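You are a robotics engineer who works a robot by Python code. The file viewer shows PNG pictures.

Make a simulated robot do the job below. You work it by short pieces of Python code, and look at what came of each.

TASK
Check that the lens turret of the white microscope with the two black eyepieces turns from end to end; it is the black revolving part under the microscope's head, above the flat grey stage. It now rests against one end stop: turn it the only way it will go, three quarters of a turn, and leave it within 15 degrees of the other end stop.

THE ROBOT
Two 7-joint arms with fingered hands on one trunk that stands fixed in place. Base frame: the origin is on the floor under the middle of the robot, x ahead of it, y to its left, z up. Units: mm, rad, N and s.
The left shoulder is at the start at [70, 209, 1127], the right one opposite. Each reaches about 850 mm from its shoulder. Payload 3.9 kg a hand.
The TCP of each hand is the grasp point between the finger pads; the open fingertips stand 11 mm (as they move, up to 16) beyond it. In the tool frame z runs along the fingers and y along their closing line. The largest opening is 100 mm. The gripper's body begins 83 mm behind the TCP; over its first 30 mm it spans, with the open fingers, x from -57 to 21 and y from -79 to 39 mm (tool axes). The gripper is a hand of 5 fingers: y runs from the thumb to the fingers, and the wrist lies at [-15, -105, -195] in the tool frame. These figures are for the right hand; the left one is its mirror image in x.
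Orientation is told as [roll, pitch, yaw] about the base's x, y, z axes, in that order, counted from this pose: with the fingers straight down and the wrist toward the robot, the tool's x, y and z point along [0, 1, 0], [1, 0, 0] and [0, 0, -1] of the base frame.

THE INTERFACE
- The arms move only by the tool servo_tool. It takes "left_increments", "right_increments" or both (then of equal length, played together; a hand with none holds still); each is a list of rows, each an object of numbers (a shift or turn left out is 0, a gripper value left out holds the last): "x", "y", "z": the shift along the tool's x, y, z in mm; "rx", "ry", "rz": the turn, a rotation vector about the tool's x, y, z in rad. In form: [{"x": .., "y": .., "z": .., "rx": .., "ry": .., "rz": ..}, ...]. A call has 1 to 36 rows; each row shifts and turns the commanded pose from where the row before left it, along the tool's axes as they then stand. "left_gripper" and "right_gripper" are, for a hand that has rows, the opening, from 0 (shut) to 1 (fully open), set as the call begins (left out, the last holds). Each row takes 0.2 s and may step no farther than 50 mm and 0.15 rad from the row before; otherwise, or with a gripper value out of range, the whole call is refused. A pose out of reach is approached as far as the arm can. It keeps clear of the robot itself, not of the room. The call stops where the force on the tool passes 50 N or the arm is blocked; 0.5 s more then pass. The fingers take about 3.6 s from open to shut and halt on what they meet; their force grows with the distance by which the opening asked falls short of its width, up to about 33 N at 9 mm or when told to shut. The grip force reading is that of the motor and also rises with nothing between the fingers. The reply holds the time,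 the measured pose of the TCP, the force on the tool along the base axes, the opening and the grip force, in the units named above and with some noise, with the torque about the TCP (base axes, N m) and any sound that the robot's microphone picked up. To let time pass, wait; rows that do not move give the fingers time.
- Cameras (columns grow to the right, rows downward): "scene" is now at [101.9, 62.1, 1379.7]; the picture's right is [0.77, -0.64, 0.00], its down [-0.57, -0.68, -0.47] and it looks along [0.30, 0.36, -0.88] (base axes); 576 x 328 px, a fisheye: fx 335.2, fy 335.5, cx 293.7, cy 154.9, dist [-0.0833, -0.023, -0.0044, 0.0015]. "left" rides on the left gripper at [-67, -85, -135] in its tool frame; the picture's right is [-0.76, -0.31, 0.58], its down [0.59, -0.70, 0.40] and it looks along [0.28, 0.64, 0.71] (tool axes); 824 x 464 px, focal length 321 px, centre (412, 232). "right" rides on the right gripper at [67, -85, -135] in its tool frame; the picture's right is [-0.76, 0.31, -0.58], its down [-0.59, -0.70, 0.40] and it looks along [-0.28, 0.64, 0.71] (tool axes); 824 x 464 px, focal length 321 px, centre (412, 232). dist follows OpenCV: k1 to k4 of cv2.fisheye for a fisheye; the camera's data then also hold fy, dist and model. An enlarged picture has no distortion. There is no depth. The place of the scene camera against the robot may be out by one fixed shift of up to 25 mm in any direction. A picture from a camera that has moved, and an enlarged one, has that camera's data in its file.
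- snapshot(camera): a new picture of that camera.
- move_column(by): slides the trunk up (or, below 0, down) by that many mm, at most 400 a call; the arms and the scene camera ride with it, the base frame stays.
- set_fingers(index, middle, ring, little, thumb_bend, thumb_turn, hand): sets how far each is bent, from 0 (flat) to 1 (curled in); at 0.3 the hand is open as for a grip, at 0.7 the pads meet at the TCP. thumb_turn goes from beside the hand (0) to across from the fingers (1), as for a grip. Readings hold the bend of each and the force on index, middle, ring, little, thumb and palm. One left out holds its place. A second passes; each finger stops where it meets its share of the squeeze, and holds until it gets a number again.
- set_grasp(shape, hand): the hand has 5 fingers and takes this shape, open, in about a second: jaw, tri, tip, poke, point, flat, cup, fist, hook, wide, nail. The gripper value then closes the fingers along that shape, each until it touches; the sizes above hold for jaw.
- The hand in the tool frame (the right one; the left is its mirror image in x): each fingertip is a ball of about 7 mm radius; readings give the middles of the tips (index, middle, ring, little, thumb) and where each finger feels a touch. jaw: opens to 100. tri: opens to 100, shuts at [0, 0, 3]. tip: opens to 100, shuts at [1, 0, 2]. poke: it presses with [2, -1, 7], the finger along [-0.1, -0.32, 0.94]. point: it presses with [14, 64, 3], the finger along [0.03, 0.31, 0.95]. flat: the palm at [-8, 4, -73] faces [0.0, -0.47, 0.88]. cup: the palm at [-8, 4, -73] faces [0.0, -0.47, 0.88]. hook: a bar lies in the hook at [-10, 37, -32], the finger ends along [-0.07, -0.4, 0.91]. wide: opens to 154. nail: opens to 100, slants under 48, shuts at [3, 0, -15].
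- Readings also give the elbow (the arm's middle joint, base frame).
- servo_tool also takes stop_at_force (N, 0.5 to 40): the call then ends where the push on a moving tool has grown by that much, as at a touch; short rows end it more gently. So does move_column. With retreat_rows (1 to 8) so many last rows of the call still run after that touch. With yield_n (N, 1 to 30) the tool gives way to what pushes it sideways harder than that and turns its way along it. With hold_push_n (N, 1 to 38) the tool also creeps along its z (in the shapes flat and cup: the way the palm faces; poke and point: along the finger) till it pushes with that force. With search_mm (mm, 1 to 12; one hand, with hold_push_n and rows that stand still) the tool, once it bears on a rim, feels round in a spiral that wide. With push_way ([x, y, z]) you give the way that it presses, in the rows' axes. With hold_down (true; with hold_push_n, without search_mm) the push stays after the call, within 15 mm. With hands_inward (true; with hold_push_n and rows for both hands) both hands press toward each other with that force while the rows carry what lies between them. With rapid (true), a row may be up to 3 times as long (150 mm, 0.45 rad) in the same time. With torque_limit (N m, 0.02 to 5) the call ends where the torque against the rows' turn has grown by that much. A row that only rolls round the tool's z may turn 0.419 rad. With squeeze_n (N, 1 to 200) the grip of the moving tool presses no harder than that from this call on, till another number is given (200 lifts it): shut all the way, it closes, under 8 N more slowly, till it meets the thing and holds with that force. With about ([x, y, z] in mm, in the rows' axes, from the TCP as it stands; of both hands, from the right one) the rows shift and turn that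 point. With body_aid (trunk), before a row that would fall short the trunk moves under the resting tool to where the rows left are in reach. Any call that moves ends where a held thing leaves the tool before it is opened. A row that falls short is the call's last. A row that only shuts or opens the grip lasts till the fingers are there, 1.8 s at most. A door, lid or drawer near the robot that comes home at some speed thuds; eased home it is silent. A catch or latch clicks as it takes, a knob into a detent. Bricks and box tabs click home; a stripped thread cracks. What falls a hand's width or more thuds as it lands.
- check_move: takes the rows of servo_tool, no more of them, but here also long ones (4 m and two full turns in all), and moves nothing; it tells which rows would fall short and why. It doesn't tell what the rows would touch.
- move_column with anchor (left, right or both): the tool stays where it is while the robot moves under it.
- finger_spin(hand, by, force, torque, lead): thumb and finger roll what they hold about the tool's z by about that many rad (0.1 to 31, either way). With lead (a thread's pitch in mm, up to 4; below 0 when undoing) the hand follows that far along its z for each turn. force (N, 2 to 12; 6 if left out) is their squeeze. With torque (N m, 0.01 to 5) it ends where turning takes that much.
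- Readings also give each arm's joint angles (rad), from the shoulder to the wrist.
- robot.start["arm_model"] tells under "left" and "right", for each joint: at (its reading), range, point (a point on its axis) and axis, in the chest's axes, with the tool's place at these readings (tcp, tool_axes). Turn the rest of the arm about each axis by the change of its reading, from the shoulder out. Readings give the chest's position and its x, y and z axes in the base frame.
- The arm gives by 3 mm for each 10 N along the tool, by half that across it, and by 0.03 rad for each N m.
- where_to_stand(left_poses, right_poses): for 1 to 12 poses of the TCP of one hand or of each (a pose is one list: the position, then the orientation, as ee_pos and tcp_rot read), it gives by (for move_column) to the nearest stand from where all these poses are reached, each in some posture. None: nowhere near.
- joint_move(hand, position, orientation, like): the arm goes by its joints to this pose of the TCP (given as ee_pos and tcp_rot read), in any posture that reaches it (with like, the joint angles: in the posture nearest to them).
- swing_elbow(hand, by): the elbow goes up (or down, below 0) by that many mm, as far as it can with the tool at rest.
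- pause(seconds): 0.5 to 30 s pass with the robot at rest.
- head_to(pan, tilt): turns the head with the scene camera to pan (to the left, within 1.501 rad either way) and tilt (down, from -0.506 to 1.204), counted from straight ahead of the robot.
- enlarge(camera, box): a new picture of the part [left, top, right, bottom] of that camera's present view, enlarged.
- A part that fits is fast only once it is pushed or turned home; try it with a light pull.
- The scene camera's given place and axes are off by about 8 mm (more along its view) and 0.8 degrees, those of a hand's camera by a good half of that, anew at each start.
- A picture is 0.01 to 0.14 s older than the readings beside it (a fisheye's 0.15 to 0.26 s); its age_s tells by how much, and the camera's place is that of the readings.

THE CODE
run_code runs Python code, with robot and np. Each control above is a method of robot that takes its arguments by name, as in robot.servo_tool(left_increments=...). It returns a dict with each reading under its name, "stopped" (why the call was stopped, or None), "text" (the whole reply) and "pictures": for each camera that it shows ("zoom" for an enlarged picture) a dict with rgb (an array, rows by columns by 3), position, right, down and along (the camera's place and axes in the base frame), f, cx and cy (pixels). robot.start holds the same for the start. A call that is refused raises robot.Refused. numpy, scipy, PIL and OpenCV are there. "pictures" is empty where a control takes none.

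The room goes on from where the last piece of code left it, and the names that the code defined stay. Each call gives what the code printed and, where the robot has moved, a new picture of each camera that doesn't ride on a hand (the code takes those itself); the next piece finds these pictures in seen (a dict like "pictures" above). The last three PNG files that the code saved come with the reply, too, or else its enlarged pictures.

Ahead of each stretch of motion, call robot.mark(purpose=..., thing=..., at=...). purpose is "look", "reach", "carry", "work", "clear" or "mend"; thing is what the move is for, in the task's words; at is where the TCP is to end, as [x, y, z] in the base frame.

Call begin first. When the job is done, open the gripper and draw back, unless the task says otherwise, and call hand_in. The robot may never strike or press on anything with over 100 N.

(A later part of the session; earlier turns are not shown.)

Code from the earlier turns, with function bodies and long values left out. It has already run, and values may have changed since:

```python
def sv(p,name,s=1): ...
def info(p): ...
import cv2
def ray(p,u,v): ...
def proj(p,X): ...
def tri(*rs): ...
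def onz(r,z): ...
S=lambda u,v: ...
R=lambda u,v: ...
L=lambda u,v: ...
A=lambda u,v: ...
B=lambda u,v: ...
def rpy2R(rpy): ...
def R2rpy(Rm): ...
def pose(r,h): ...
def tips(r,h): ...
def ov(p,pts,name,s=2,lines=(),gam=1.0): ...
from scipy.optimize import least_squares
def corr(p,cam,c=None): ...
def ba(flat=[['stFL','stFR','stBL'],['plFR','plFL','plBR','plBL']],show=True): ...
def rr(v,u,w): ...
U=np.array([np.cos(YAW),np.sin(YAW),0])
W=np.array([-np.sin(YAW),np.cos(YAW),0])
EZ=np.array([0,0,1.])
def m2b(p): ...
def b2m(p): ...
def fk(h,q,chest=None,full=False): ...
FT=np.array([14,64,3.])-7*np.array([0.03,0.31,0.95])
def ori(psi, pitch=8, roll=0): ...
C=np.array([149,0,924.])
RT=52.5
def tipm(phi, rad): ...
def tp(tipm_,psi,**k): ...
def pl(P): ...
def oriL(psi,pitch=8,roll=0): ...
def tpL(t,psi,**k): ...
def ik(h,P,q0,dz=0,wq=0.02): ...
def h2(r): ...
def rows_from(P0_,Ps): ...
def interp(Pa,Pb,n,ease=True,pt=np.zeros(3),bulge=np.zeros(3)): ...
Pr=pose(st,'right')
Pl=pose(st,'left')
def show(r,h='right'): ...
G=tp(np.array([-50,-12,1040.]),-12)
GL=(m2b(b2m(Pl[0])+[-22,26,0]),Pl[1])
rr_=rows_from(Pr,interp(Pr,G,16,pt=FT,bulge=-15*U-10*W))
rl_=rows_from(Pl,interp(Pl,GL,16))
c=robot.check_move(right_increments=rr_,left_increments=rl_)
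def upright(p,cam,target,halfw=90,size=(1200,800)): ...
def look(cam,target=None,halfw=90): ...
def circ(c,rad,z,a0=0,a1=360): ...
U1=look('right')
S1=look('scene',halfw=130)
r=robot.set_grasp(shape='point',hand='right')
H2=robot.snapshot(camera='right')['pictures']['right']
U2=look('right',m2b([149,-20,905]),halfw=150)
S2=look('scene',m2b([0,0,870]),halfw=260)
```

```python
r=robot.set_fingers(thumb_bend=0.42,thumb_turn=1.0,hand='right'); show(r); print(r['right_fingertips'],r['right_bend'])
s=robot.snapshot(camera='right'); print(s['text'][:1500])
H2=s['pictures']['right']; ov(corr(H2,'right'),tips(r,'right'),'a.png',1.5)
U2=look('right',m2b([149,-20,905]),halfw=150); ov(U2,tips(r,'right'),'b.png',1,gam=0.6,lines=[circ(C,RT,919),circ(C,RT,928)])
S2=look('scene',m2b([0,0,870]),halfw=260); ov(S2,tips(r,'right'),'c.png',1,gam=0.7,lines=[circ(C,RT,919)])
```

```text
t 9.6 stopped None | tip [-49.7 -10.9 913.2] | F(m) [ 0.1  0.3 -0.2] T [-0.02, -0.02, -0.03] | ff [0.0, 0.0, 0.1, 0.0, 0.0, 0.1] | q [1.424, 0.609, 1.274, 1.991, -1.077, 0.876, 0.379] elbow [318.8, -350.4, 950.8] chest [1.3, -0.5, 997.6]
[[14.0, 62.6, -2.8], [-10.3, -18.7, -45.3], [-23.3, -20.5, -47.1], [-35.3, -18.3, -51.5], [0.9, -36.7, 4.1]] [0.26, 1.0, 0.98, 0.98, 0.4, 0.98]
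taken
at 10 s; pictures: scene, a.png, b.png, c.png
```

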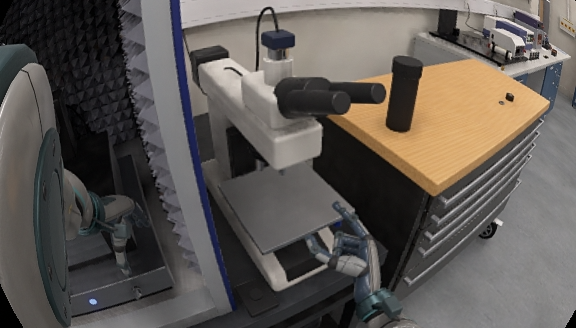

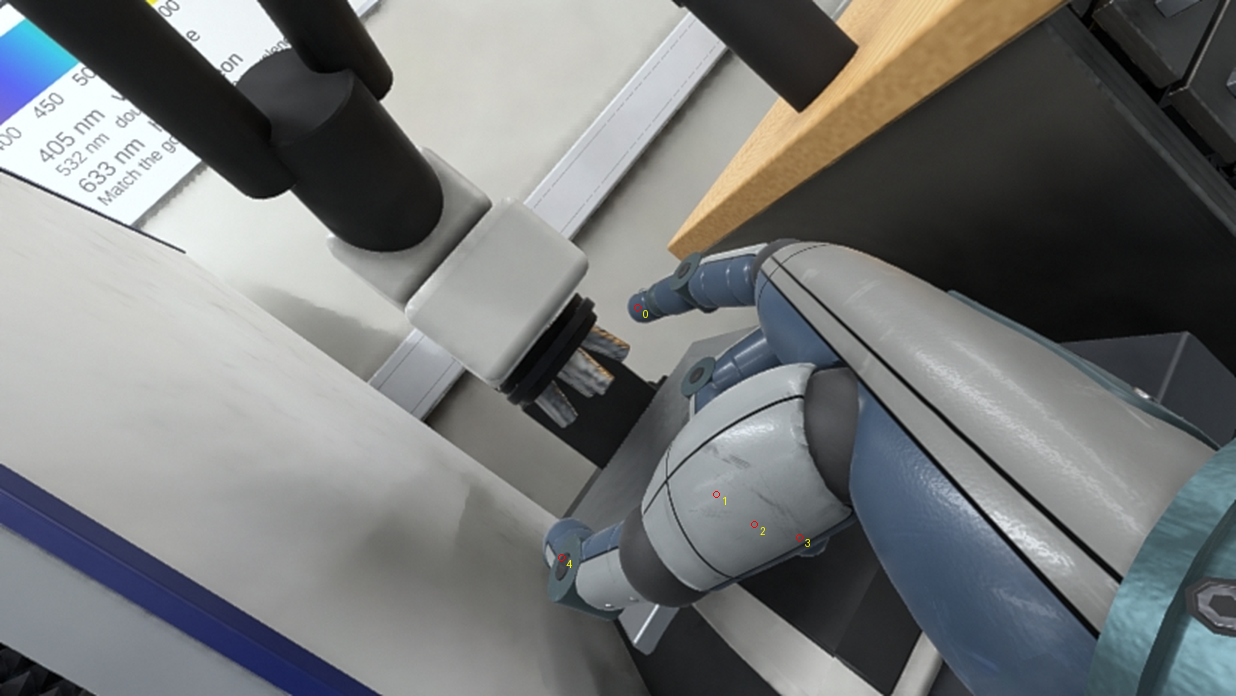

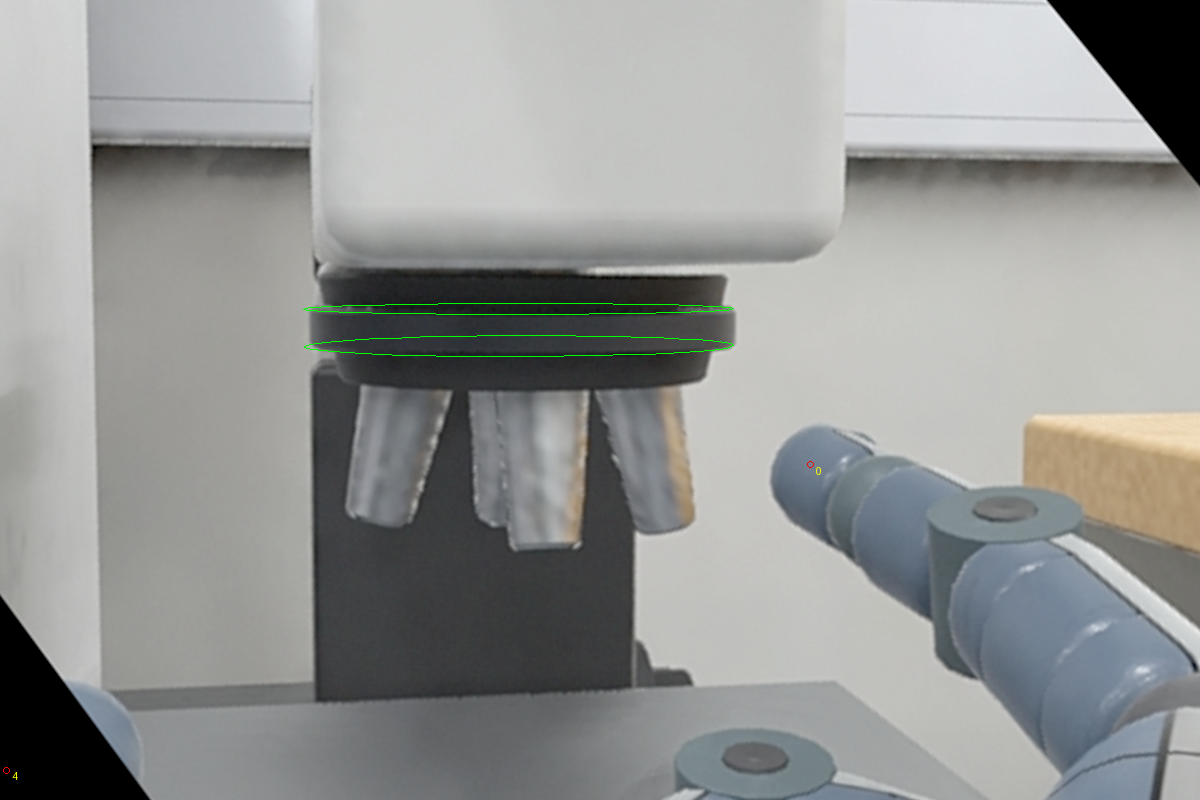

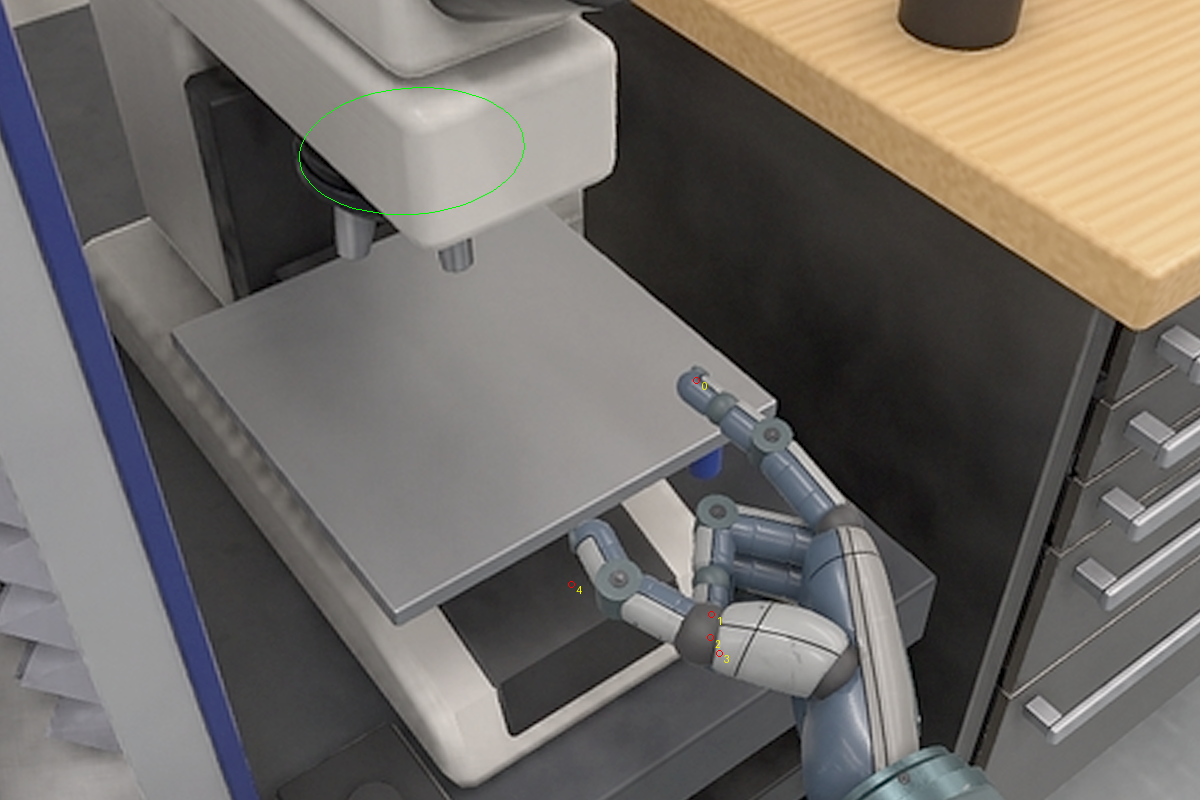

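```python
FT=np.array([13.5,62.5,-3.2])
C=np.array([149,-0.7,922.5])
CMD=pose(r,'right')
def go(path,**k):
    global CMD,r
    rows=rows_from(CMD,path)
    r=robot.servo_tool(right_increments=rows,**k)
    CMD=path[-1]
    P=pose(r,'right'); show(r)
    t=b2m(P[0]+P[1]@FT); d=t-C
    print('   rigid tip',t.round(1),'phi %.1f rad %.1f'%(np.degrees(np.arctan2(-d[1],-d[0])),np.hypot(*d[:2])),'off cmd',(t-b2m(CMD[0]+CMD[1]@FT)).round(1),'index',r['right_fingertips'][0],r['right_bend'][0])
    return r
G=tp(tipm(-45,RT+7+10),-24)
path=interp(CMD,G,12,pt=FT,bulge=-3*EZ)
print(robot.check_move(right_increments=rows_from(CMD,path+[tp(tipm(a,RT+7),-24+(a+45)/135*24) for a in range(-45,91,15)]))['text'])
robot.mark(purpose='reach',thing='lens turret',at=list(map(float,G[0])))
go(path)
U3=look('right',halfw=100); ov(U3,tips(r,'right'),'b.png',1,gam=0.6,lines=[circ(C,RT,919),circ(C,RT,928)])
S3=look('scene',m2b([80,30,890]),halfw=200); ov(S3,tips(r,'right'),'c.png',1,gam=0.7,lines=[circ(C,RT,919)])
```

```text
every row is in reach
right fingertips at the last pose, as now bent (base frame): [[724.0, 267.0, 922.0], [651.0, 220.0, 886.0], [650.0, 219.0, 873.0], [654.0, 216.0, 861.0], [627.0, 265.0, 901.0]]
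t 12.4 stopped None | tip [ 99.2  49.3 921.5] | F(m) [0.7 1.  0.2] T [0.0, -0.01, -0.02] | ff [0.0, 0.0, 0.0, 0.1, 0.0, 0.0] | q [1.389, -0.056, 1.351, 1.431, -0.801, 1.141, 0.063] elbow [350.6, -166.8, 937.5] chest [0.4, -0.3, 996.7]
   rigid tip [ 98.8  49.2 921. ] phi -44.8 rad 70.8 off cmd [-1.1  0.8 -1.5] index [14.0, 62.6, -2.8] 0.26
at 12 s; pictures: scene, b.png, c.png
```

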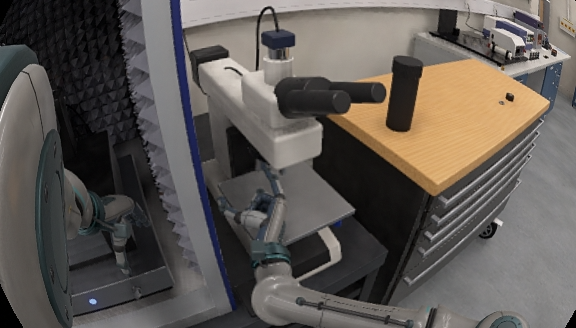

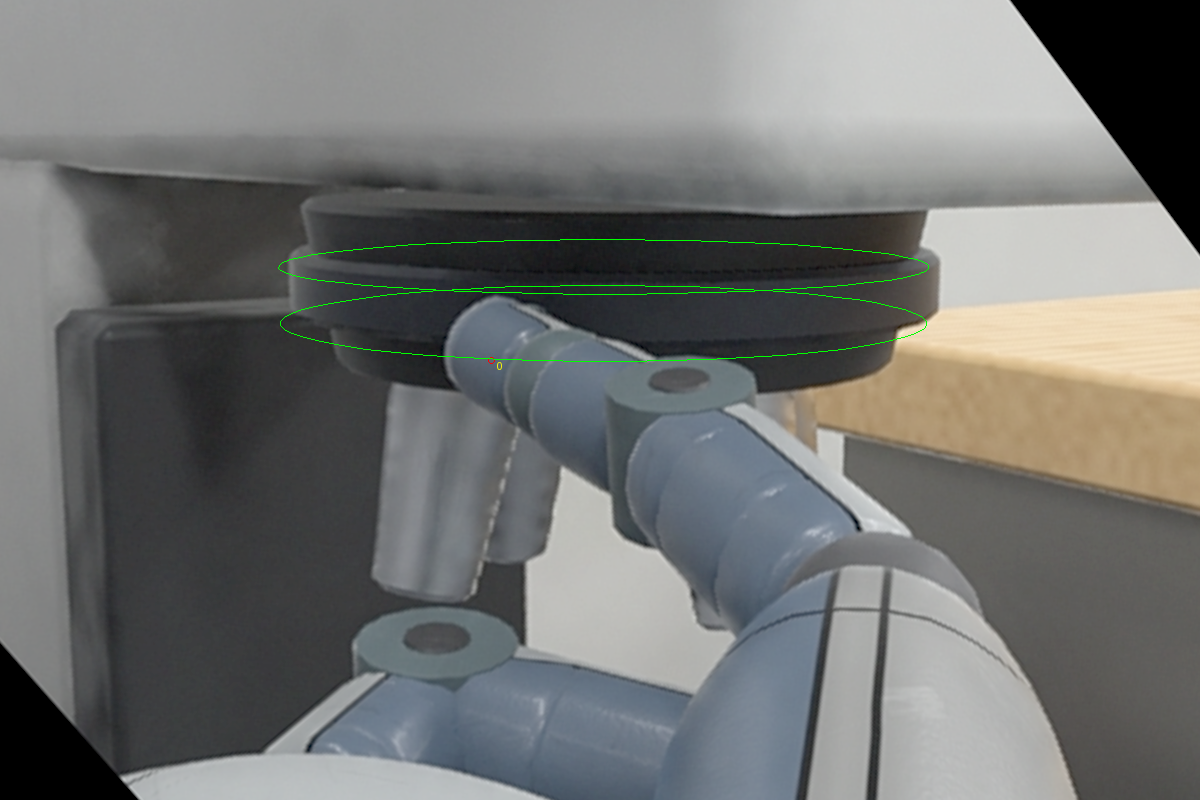

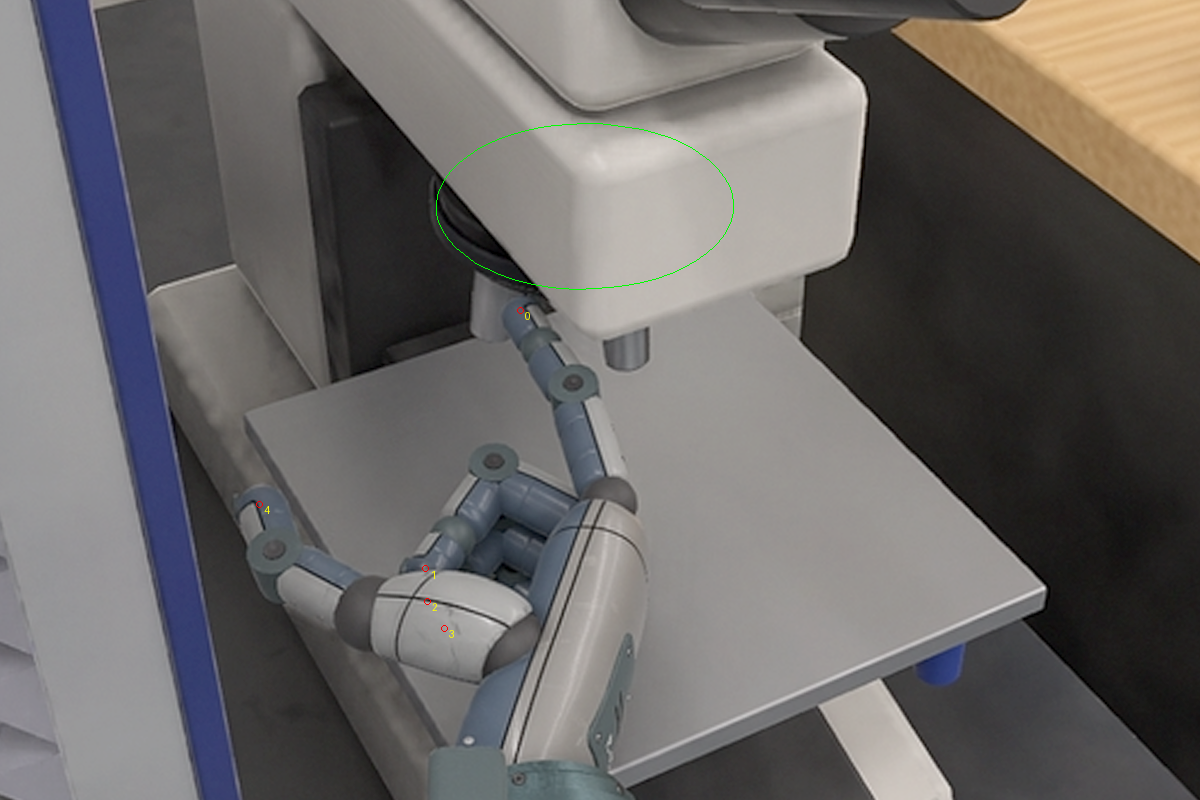

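```python
sil=[(U1,253,275,1),(U1,958,275,-1),(U3,290,284,1),(U3,940,284,-1)]
def f(x):
    c=m2b([x[0],x[1],0]); out=[]
    for p,u,v,s in sil:
        o,d=h2(ray(p,u,v)); out.append(abs(np.cross(d,c-o)[2])-x[2])
    return out
s=least_squares(f,[149,0,52.5]); print(s.x,s.fun)
# objectives at the start
for n,a in dict(left=[ray(U1,366,590),ray(U3,423,585),ray(S1,441,552)],front=[ray(U1,640,637),ray(S1,668,600)],back=[ray(U1,574,597),ray(U3,506,553)]).items():
    Xo,e=tri(*a); print(n,b2m(Xo).round(1),np.round(e,1))
C=np.array([s.x[0],s.x[1],925.]); RT=s.x[2]
G=tp(tipm(-45,RT+7-3),-24); M=tp(tipm(-45,RT+7+5),-24)
robot.mark(purpose='reach',thing='lens turret',at=list(map(float,G[0])))
go(interp(CMD,M,2,ease=False)+interp(M,G,8,ease=False),stop_at_force=3)
print(r['text'])
U4=look('right',halfw=100); ov(U4,tips(r,'right'),'b.png',1,gam=0.6,lines=[circ(C,RT,920.5),circ(C,RT,929.5)])
```

```text
[145.18159236  -0.28790375  51.78635173] [-0.11267796 -0.07914266  0.10523216  0.08658846]
left [148.5  36.  877.6] [1.  2.3 2.9]
front [115.4  -0.1 874.3] [1.2 1.2]
back [181.1  -0.2 870.8] [0.8 0.8]
t 14.7 stopped stopped in row 9 (right hand): the force on the tool changed by as much as was asked; the commanded pose now lies on the row's line, as far along as the tool got | tip [103.2  44.  923.1] | F(m) [-0.7  0.6 -0.4] T [0.01, 0.01, -0.04] | ff [1.2, 0.0, 0.0, 0.0, 0.0, 0.0] | q [1.396, -0.052, 1.354, 1.417, -0.792, 1.121, 0.075] elbow [352.1, -166.8, 941.1] chest [0.2, -0.3, 996.7]
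   rigid tip [103.4  42.2 924.1] phi -45.5 rad 59.6 off cmd [-2.4  3.  -0.9] index [12.6, 60.7, -2.9] 0.27
t: 14.7
left_ee_pos: [356.4, 419.1, 875.3]
left_tcp_rot: [-0.001, -0.002, 0.42]
left_force: [0.0, 0.3, -0.6]
left_ft_torque: [0.01, -0.02, 0.01]
left_grip_width: 99.6
left_finger_force: 0.0
left_shape: jaw
left_bend: [0.3, 0.3, 0.3, 0.3, 0.3, 0.98]
left_finger forces: [0.1, 0.1, 0.0, 0.0, 0.1, 0.1]
left_fingertips: [[-5.8, 55.2, -0.3], [10.3, 56.3, 4.5], [28.4, 58.1, -0.4], [42.5, 54.6, -22.0], [0.0, -57.3, 2.9]]
left_joint angles: [2.918, -0.337, -0.906, 2.456, -1.92, 0.689, 1.463]
left_elbow: [149.6, 136.0, 1265.8]
right_ee_pos: [558.1, 312.0, 905.5]
right_tcp_rot: [1.676, -0.089, -0.316]
right_force: [-0.9, -0.2, -0.4]
right_ft_torque: [0.01, 0.01, -0.04]
right_grip_width: 89.5
right_finger_force: 0.5
right_shape: fingers
right_bend: [0.27, 1.0, 0.98, 0.98, 0.4, 1.0]
right_finger forces: [1.2, 0.0, 0.0, 0.0, 0.0, 0.0]
right_fingertips: [[12.6, 60.7, -2.9], [-10.3, -18.7, -45.3], [-23.3, -20.5, -47.1], [-35.3, -18.3, -51.5], [-0.6, -42.7, 3.2]]
right_touch: [[10.3, 68.2, 1.2], -, -, -, -]
right_joint angles: [1.396, -0.052, 1.354, 1.417, -0.792, 1.121, 0.075]
right_elbow: [352.1, -166.8, 941.1]
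right joints allow a turn about the tool's z of: [3.491, -2.094]
trunk travel left (down, up): [-639.0, 201.0]
chest position: [0.2, -0.3, 996.7]
chest axes: [[1.0, 0.0, 0.0002], [0.0, 1.0, 0.0], [-0.0002, 0.0, 1.0]]
head pan, tilt: [0.422, 0.618]
stopped in row 9 (right hand): the force on the tool changed by as much as was asked; the commanded pose now lies on the row's line, as far along as the tool got
at 15 s; pictures: scene, b.png
```

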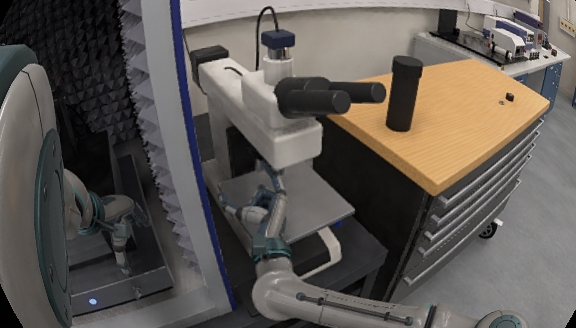

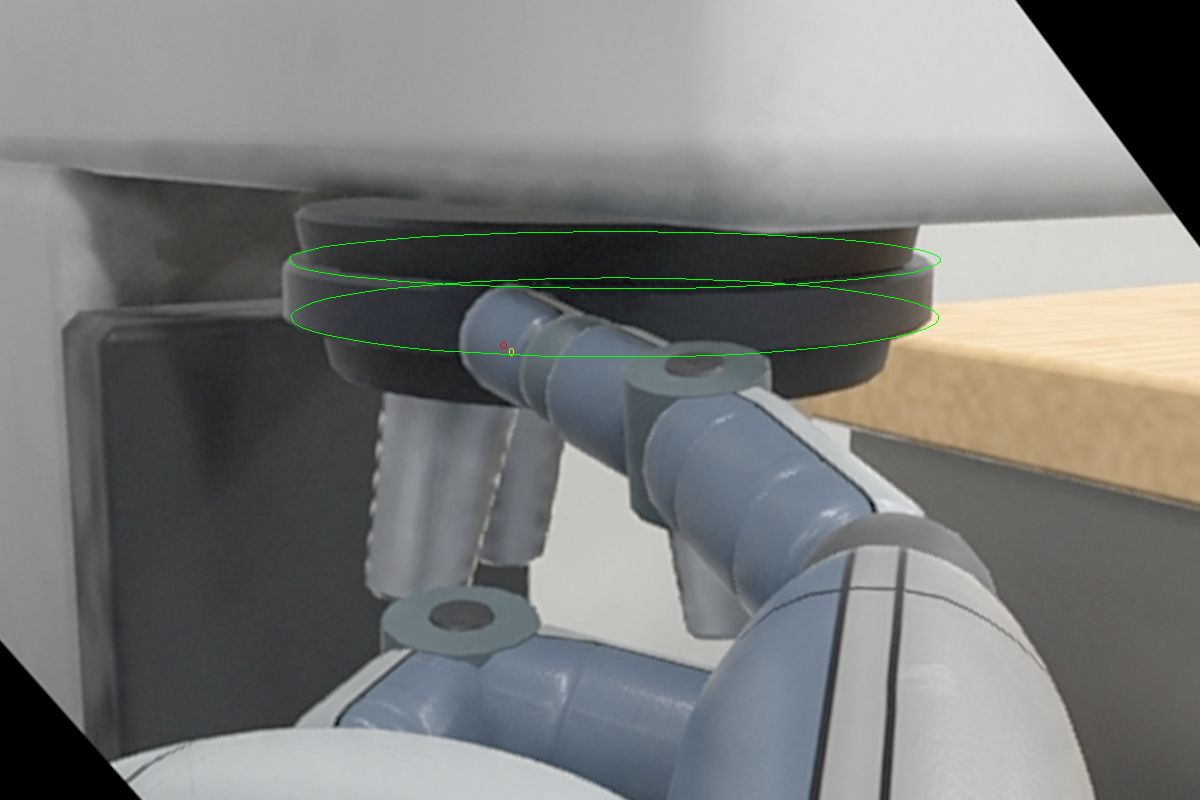

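```python
def psi_of(phi): return -24+(phi+45)/135*24
def objs(th):
    L=[]
    for k in range(4):
        a=np.radians(th+90*k); c=C[:2]+35*np.array([-np.cos(a),-np.sin(a)]); L.append(circ(c,7.7,876))
    return L
def pics(th):
    global UH,SH
    UH=look('right',m2b([C[0],C[1],905]),halfw=100); ov(UH,tips(r,'right')[:1],'b.png',1,gam=0.6,lines=objs(th))
    SH=look('scene',m2b([120,0,890]),halfw=150); ov(SH,tips(r,'right')[:1],'c.png',1,gam=0.7,lines=objs(th))
def stroke(p0,p1,F=4,step=3.,lead=0,**k):
    global CMD
    rad=RT+7.5; n=max(1,int(round(abs(p1-p0)/step)))
    CMD=tp(tipm(p0,rad),psi_of(p0))
    path=[CMD]*lead+[tp(tipm(a,rad),psi_of(a)) for a in np.linspace(p0,p1,n+1)[1:]]
    pm=(p0+p1)/2; nrm=np.cos(np.radians(pm))*U+np.sin(np.radians(pm))*W
    robot.mark(purpose='work',thing='lens turret',at=list(map(float,path[-1][0])))
    go(path,hold_push_n=F,push_way=list(map(float,ori(psi_of(pm)).T@nrm)),**k)
    a=np.radians(p1); Fm=np.array([U,W,EZ])@r['right_force']
    print('   normal %.1f tangential(ccw+) %.1f'%(-(Fm[0]*np.cos(a)+Fm[1]*np.sin(a)),Fm[0]*np.sin(a)-Fm[1]*np.cos(a)),'touch',r.get('right_touch'),r['text'].splitlines()[-1])
stroke(-45,-27,F=4,step=2.25,lead=3)
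pics(0)
```

```text
t 17.3 stopped None | tip [ 94.   30.7 924.2] | F(m) [-1.8  2.9 -0.2] T [0.02, -0.05, -0.08] | ff [3.2, 0.0, 0.0, 0.0, 0.0, 0.0] | q [1.41, 0.033, 1.347, 1.466, -0.819, 1.035, 0.154] elbow [354.8, -190.2, 947.5] chest [0.0, -0.5, 996.7]
   rigid tip [ 94.1  25.2 924.2] phi -26.5 rad 57.0 off cmd [ 1.8 -1.5 -0.8] index [13.8, 57.3, -1.4] 0.3
   normal 2.9 tangential(ccw+) -1.8 touch [[9.8, 65.0, 3.0], None, None, None, None] head pan, tilt: [0.422, 0.618]
at 17 s; pictures: scene, b.png, c.png
```

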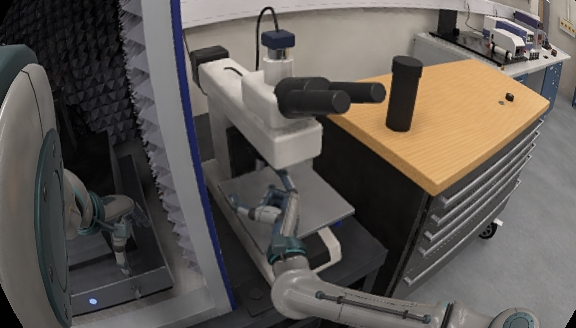

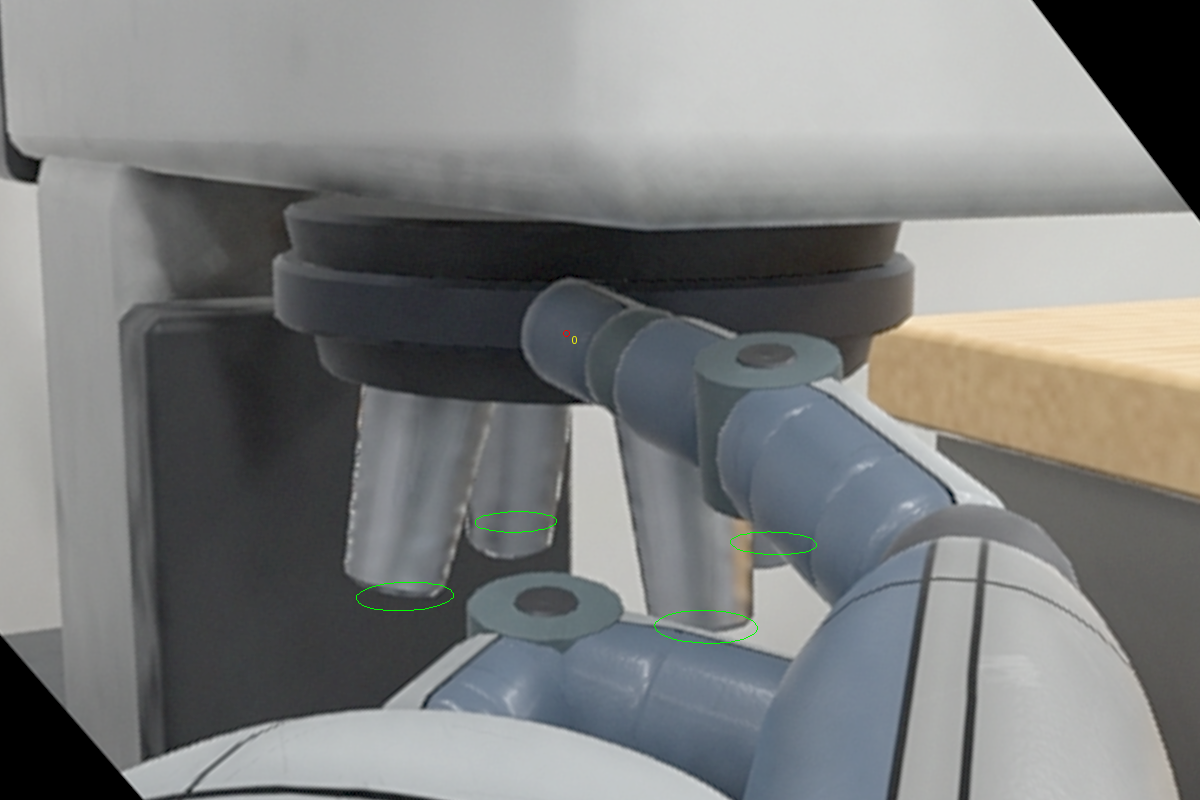

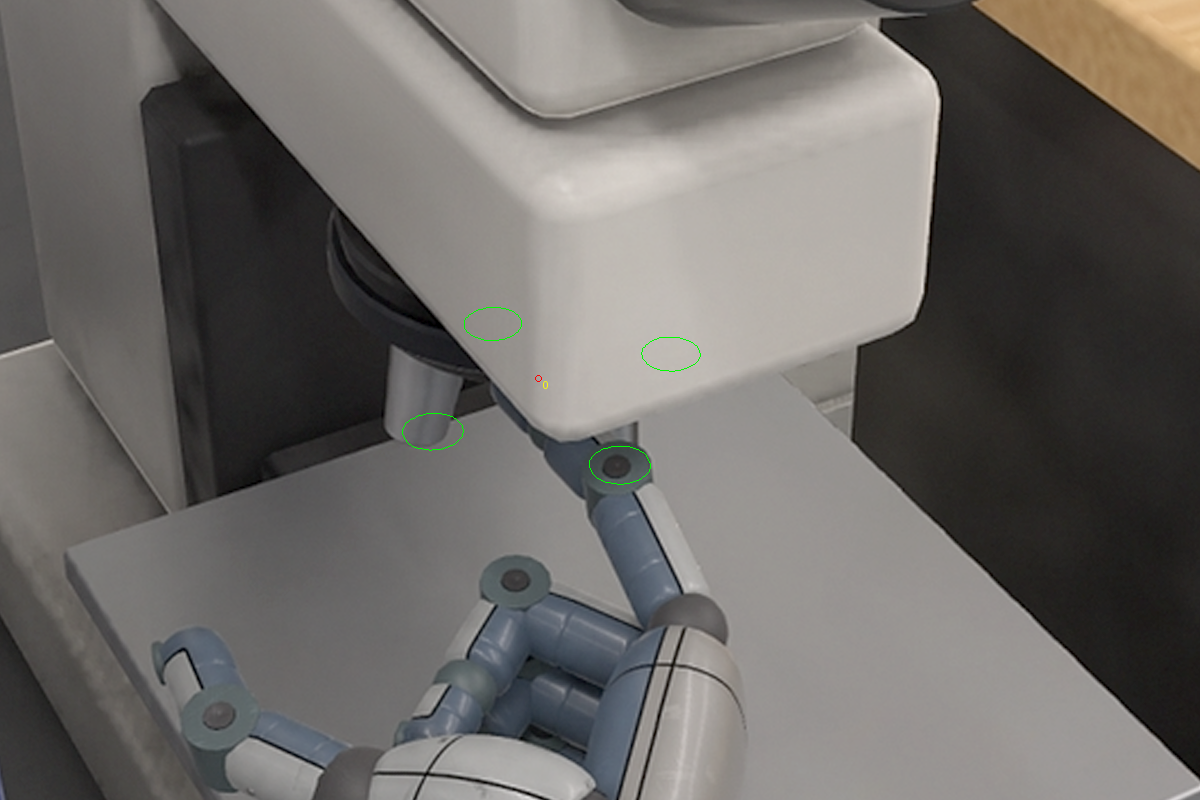

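```python
RAD=56.
def stroke(p0,p1,F=4,step=3.,lead=0,rad0=None,rad1=None,**k):
    global CMD
    rad0=RT+7.5 if rad0 is None else rad0; rad1=rad0 if rad1 is None else rad1
    n=max(1,int(round(abs(p1-p0)/step)))
    CMD=tp(tipm(p0,rad0),psi_of(p0))
    path=[CMD]*lead+[tp(tipm(a,q),psi_of(a)) for a,q in zip(np.linspace(p0,p1,n+1)[1:],np.linspace(rad0,rad1,n+1)[1:])]
    pm=(p0+p1)/2; nrm=np.cos(np.radians(pm))*U+np.sin(np.radians(pm))*W
    robot.mark(purpose='work',thing='lens turret',at=list(map(float,path[-1][0])))
    go(path,hold_push_n=F,push_way=list(map(float,ori(psi_of(pm)).T@nrm)),**k)
    d=b2m(tips(r,'right')[0])-C; a=np.arctan2(-d[1],-d[0]); Fm=np.array([U,W,EZ])@r['right_force']
    print('   real tip phi %.1f rad %.1f normal %.1f tangential(ccw+) %.1f'%(np.degrees(a),np.hypot(*d[:2]),-(Fm[0]*np.cos(a)+Fm[1]*np.sin(a)),Fm[0]*np.sin(a)-Fm[1]*np.cos(a)),'touch',r.get('right_touch'))
    print([l for l in r['text'].splitlines() if not l.startswith(('left','right','t:','trunk','chest','head'))])
stroke(-27,-49,F=5,step=2.5,rad0=56,rad1=57)
pics(0)
```

```text
t 19.4 stopped None | tip [107.   47.9 925.7] | F(m) [-2.9  2.1 -0.5] T [0.02, -0.05, -0.13] | ff [4.0, 0.1, 0.0, 0.0, 0.1, 0.1] | q [1.401, -0.08, 1.346, 1.386, -0.791, 1.14, 0.075] elbow [351.1, -156.9, 941.3] chest [0.2, 0.6, 997.1]
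   rigid tip [106.7  42.4 925.7] phi -48.0 rad 57.4 off cmd [-1.1 -0.3  0.7] index [13.8, 57.3, -1.4] 0.29
   real tip phi -51.6 rad 61.5 normal 3.5 tangential(ccw+) 0.9 touch [[10.2, 65.3, 3.5], None, None, None, None]
[]
at 19 s; pictures: scene, b.png, c.png
```

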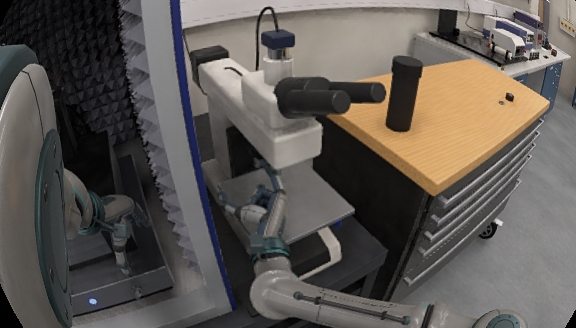

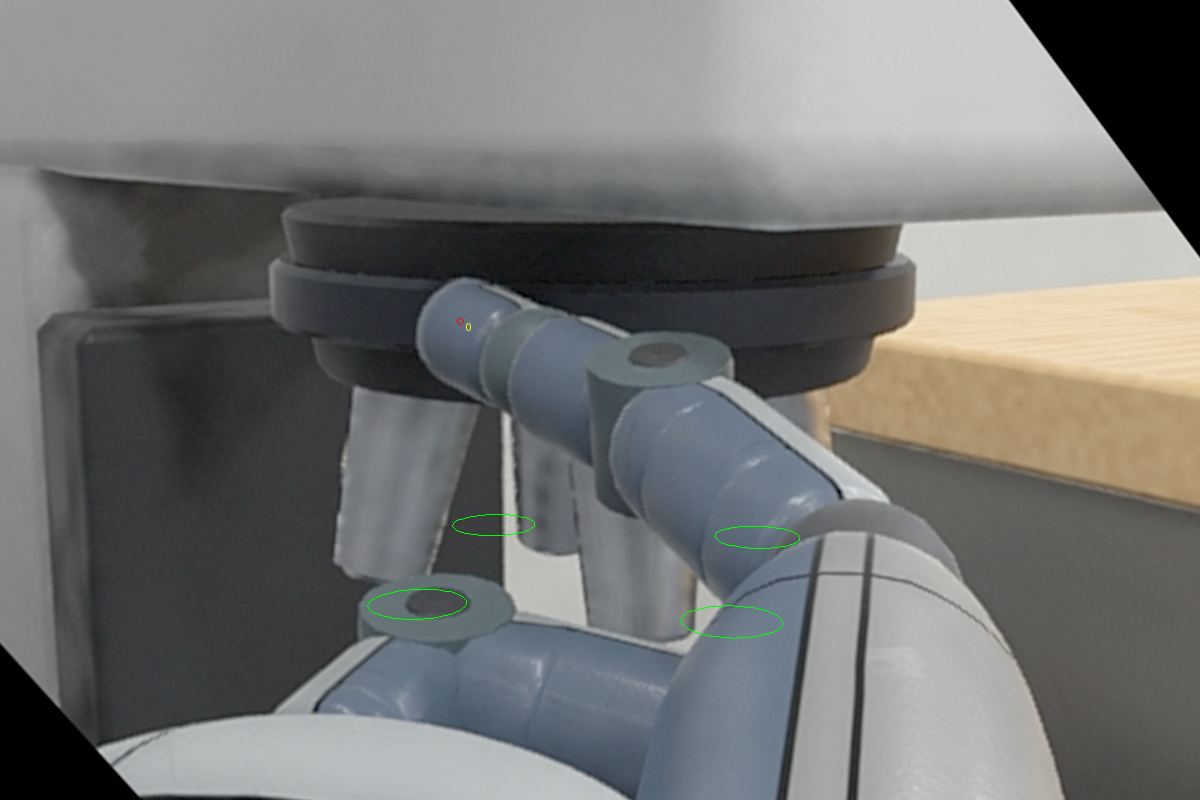

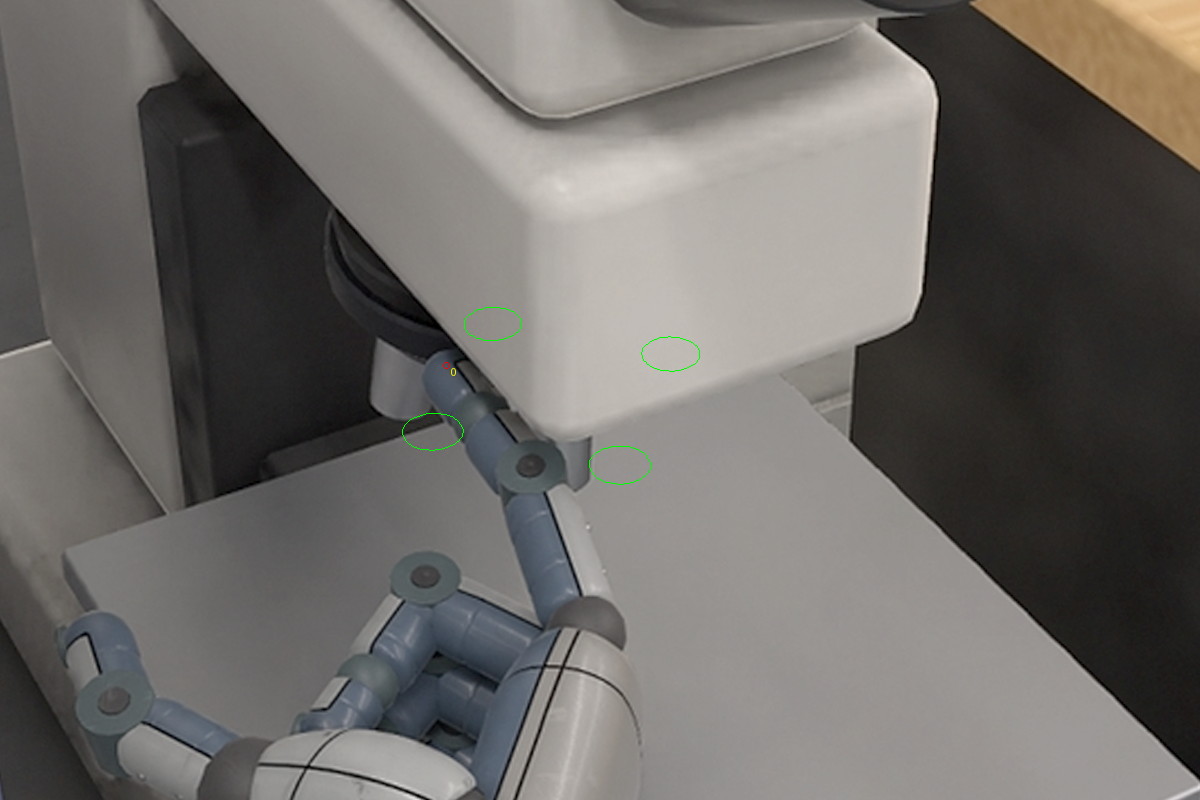

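```python
def rigid():
    P=pose(r,'right'); d=b2m(P[0]+P[1]@FT)-C; return np.degrees(np.arctan2(-d[1],-d[0])),np.hypot(*d[:2])
def swing(p0,p1):
    global CMD
    P=pose(r,'right'); t=b2m(P[0]+P[1]@FT); t[2]=C[2]; CMD=tp(t,psi_of(p0))
    way=[(p0,64),(p0+2,71)]+[(a,74) for a in np.linspace(p0+10,p1-10,8)]+[(p1-2,71),(p1,64)]
    path=[tp(tipm(a,q),psi_of(a)) for a,q in way]
    robot.mark(purpose='reach',thing='lens turret',at=list(map(float,path[-1][0])))
    go(path)
C=np.array([146.5,0,925.])
def objs(th):
    L=[]
    for k in range(4):
        a=np.radians(th+90*k); c=C[:2]+35*np.array([-np.cos(a),-np.sin(a)]); L.append(circ(c,7.7,[876,874,872,878][k]))
    return L
swing(-49,75)
pics(-22)
```

```text
t 22.2 stopped None | tip [129.6 -61.7 924.1] | F(m) [ 1.1 -0.4 -0.1] T [-0.04, 0.04, 0.0] | ff [0.0, 0.0, 0.0, 0.1, 0.0, 0.0] | q [1.419, 0.063, 1.365, 1.019, -1.733, 0.461, 1.464] elbow [354.5, -197.6, 944.8] chest [-0.0, -0.9, 997.5]
   rigid tip [129.4 -62.8 923.2] phi 74.8 rad 65.1 off cmd [-0.6 -1.  -1.8] index [14.4, 61.8, -2.2] 0.26
at 22 s; pictures: scene, b.png, c.png
```

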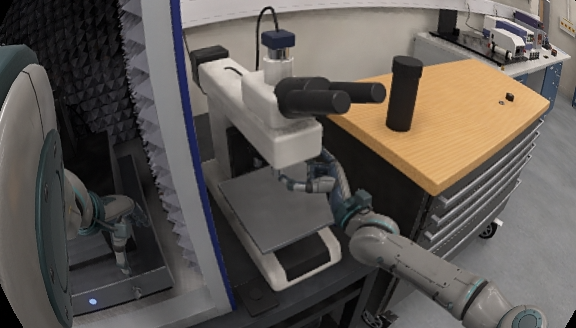

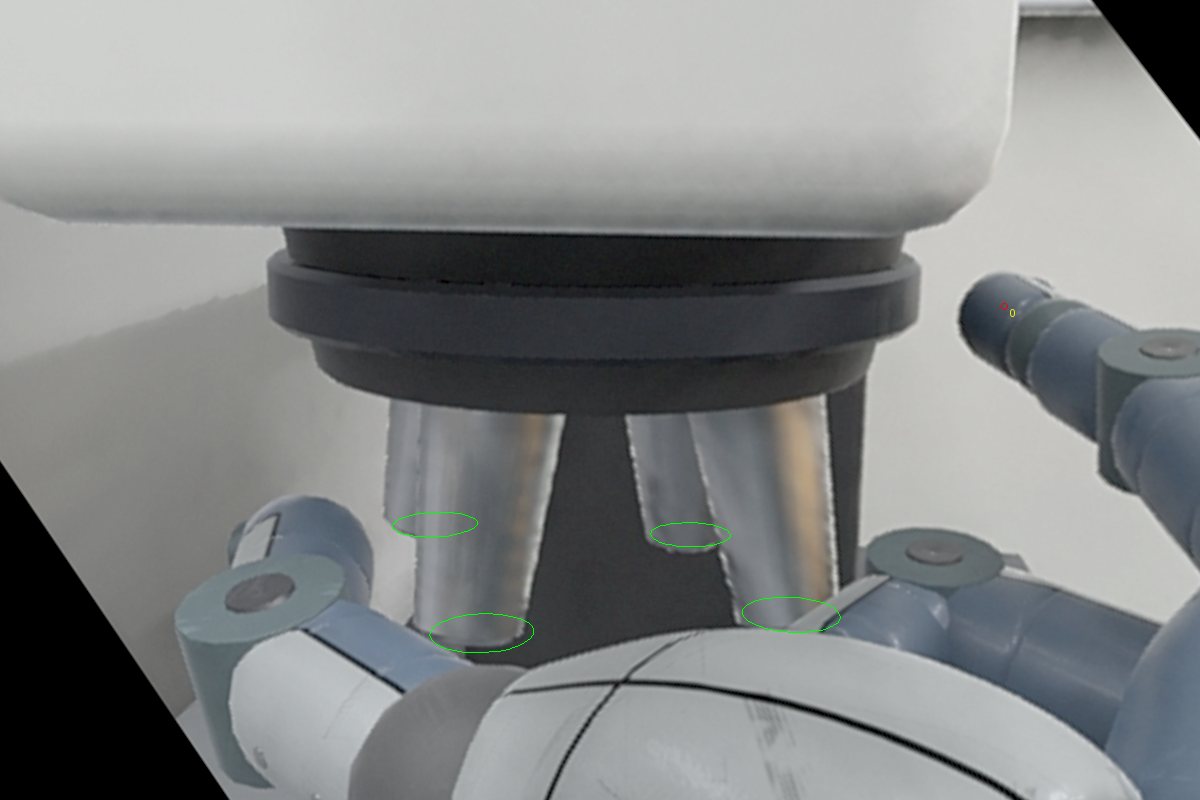

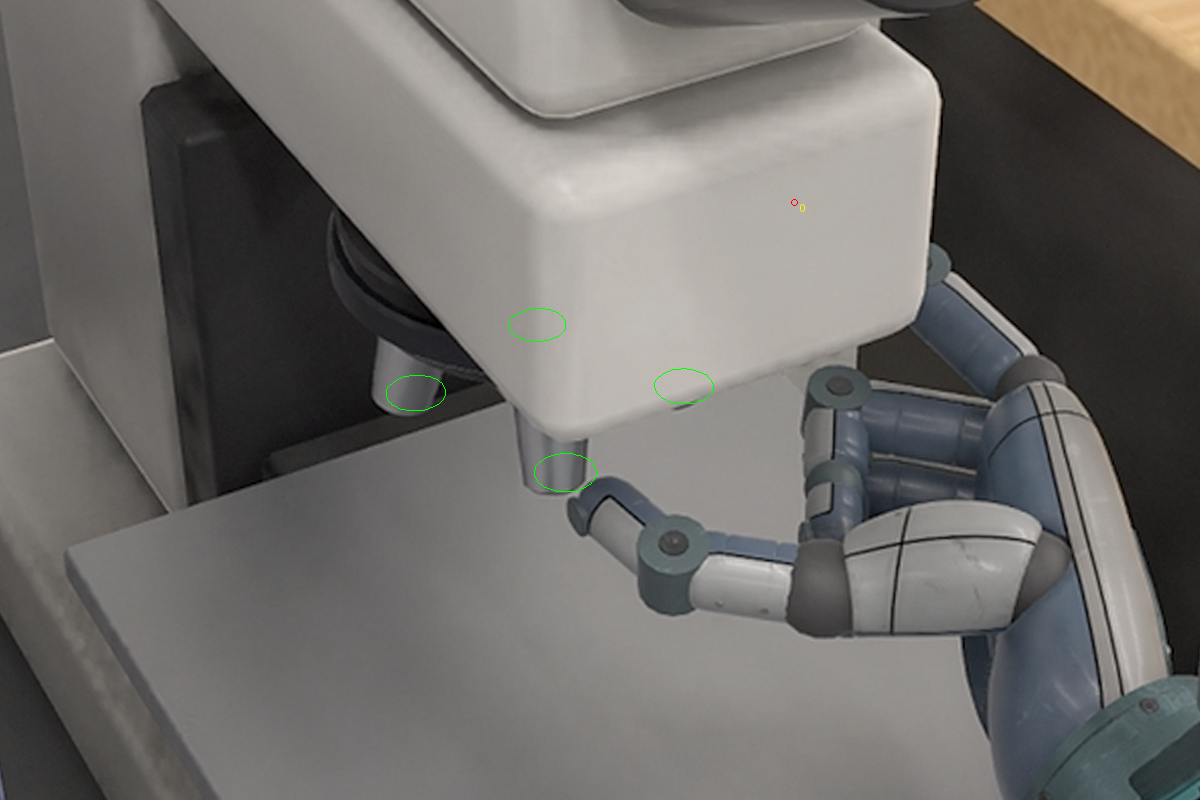

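```python
def stroke(p0,p1,F=4,step=3.,lead=0,rad0=None,rad1=None,dz=0,**k):
    global CMD
    n=max(1,int(round(abs(p1-p0)/step)))
    CMD=tp(tipm(p0,rad0)-[0,0,dz],psi_of(p0))
    path=[tp(tipm(p0,rad0),psi_of(p0))]*lead+[tp(tipm(a,q),psi_of(a)) for a,q in zip(np.linspace(p0,p1,n+1)[1:],np.linspace(rad0,rad1,n+1)[1:])]
    pm=(p0+p1)/2; nrm=np.cos(np.radians(pm))*U+np.sin(np.radians(pm))*W
    robot.mark(purpose='work',thing='lens turret',at=list(map(float,path[-1][0])))
    go(path,hold_push_n=F,push_way=list(map(float,ori(psi_of(pm)).T@nrm)),**k)
    d=b2m(tips(r,'right')[0])-C; a=np.arctan2(-d[1],-d[0]); Fm=np.array([U,W,EZ])@r['right_force']
    print('   real tip phi %.1f rad %.1f normal %.1f tangential(ccw+) %.1f'%(np.degrees(a),np.hypot(*d[:2]),-(Fm[0]*np.cos(a)+Fm[1]*np.sin(a)),Fm[0]*np.sin(a)-Fm[1]*np.cos(a)),'touch',r.get('right_touch'))
    print([l for l in r['text'].splitlines() if not l.startswith(('left','right','t:','trunk','chest','head'))])
stroke(75,15,F=4,step=4,lead=4,rad0=64,rad1=66,dz=1.5)
pics(-88)
```

```text
t 26.5 stopped None | tip [ 90.  -10.1 924.4] | F(m) [-2.  -0.9  0.1] T [0.06, 0.01, -0.2] | ff [2.7, 0.1, 0.0, 0.0, 0.0, 0.1] | q [1.386, 0.166, 1.4, 1.454, -0.916, 0.733, 0.391] elbow [354.9, -227.0, 939.2] chest [-0.1, -1.3, 997.4]
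   rigid tip [ 90.5  -9.3 924.1] phi 9.5 rad 56.8 off cmd [ 7.7  7.7 -0.9] index [13.8, 63.0, -4.0] 0.25
   real tip phi 10.2 rad 57.4 normal 2.2 tangential(ccw+) 0.6 touch [[11.9, 68.8, 0.1], None, None, None, None]
['heard: click']
at 26 s; pictures: scene, b.png, c.png
```

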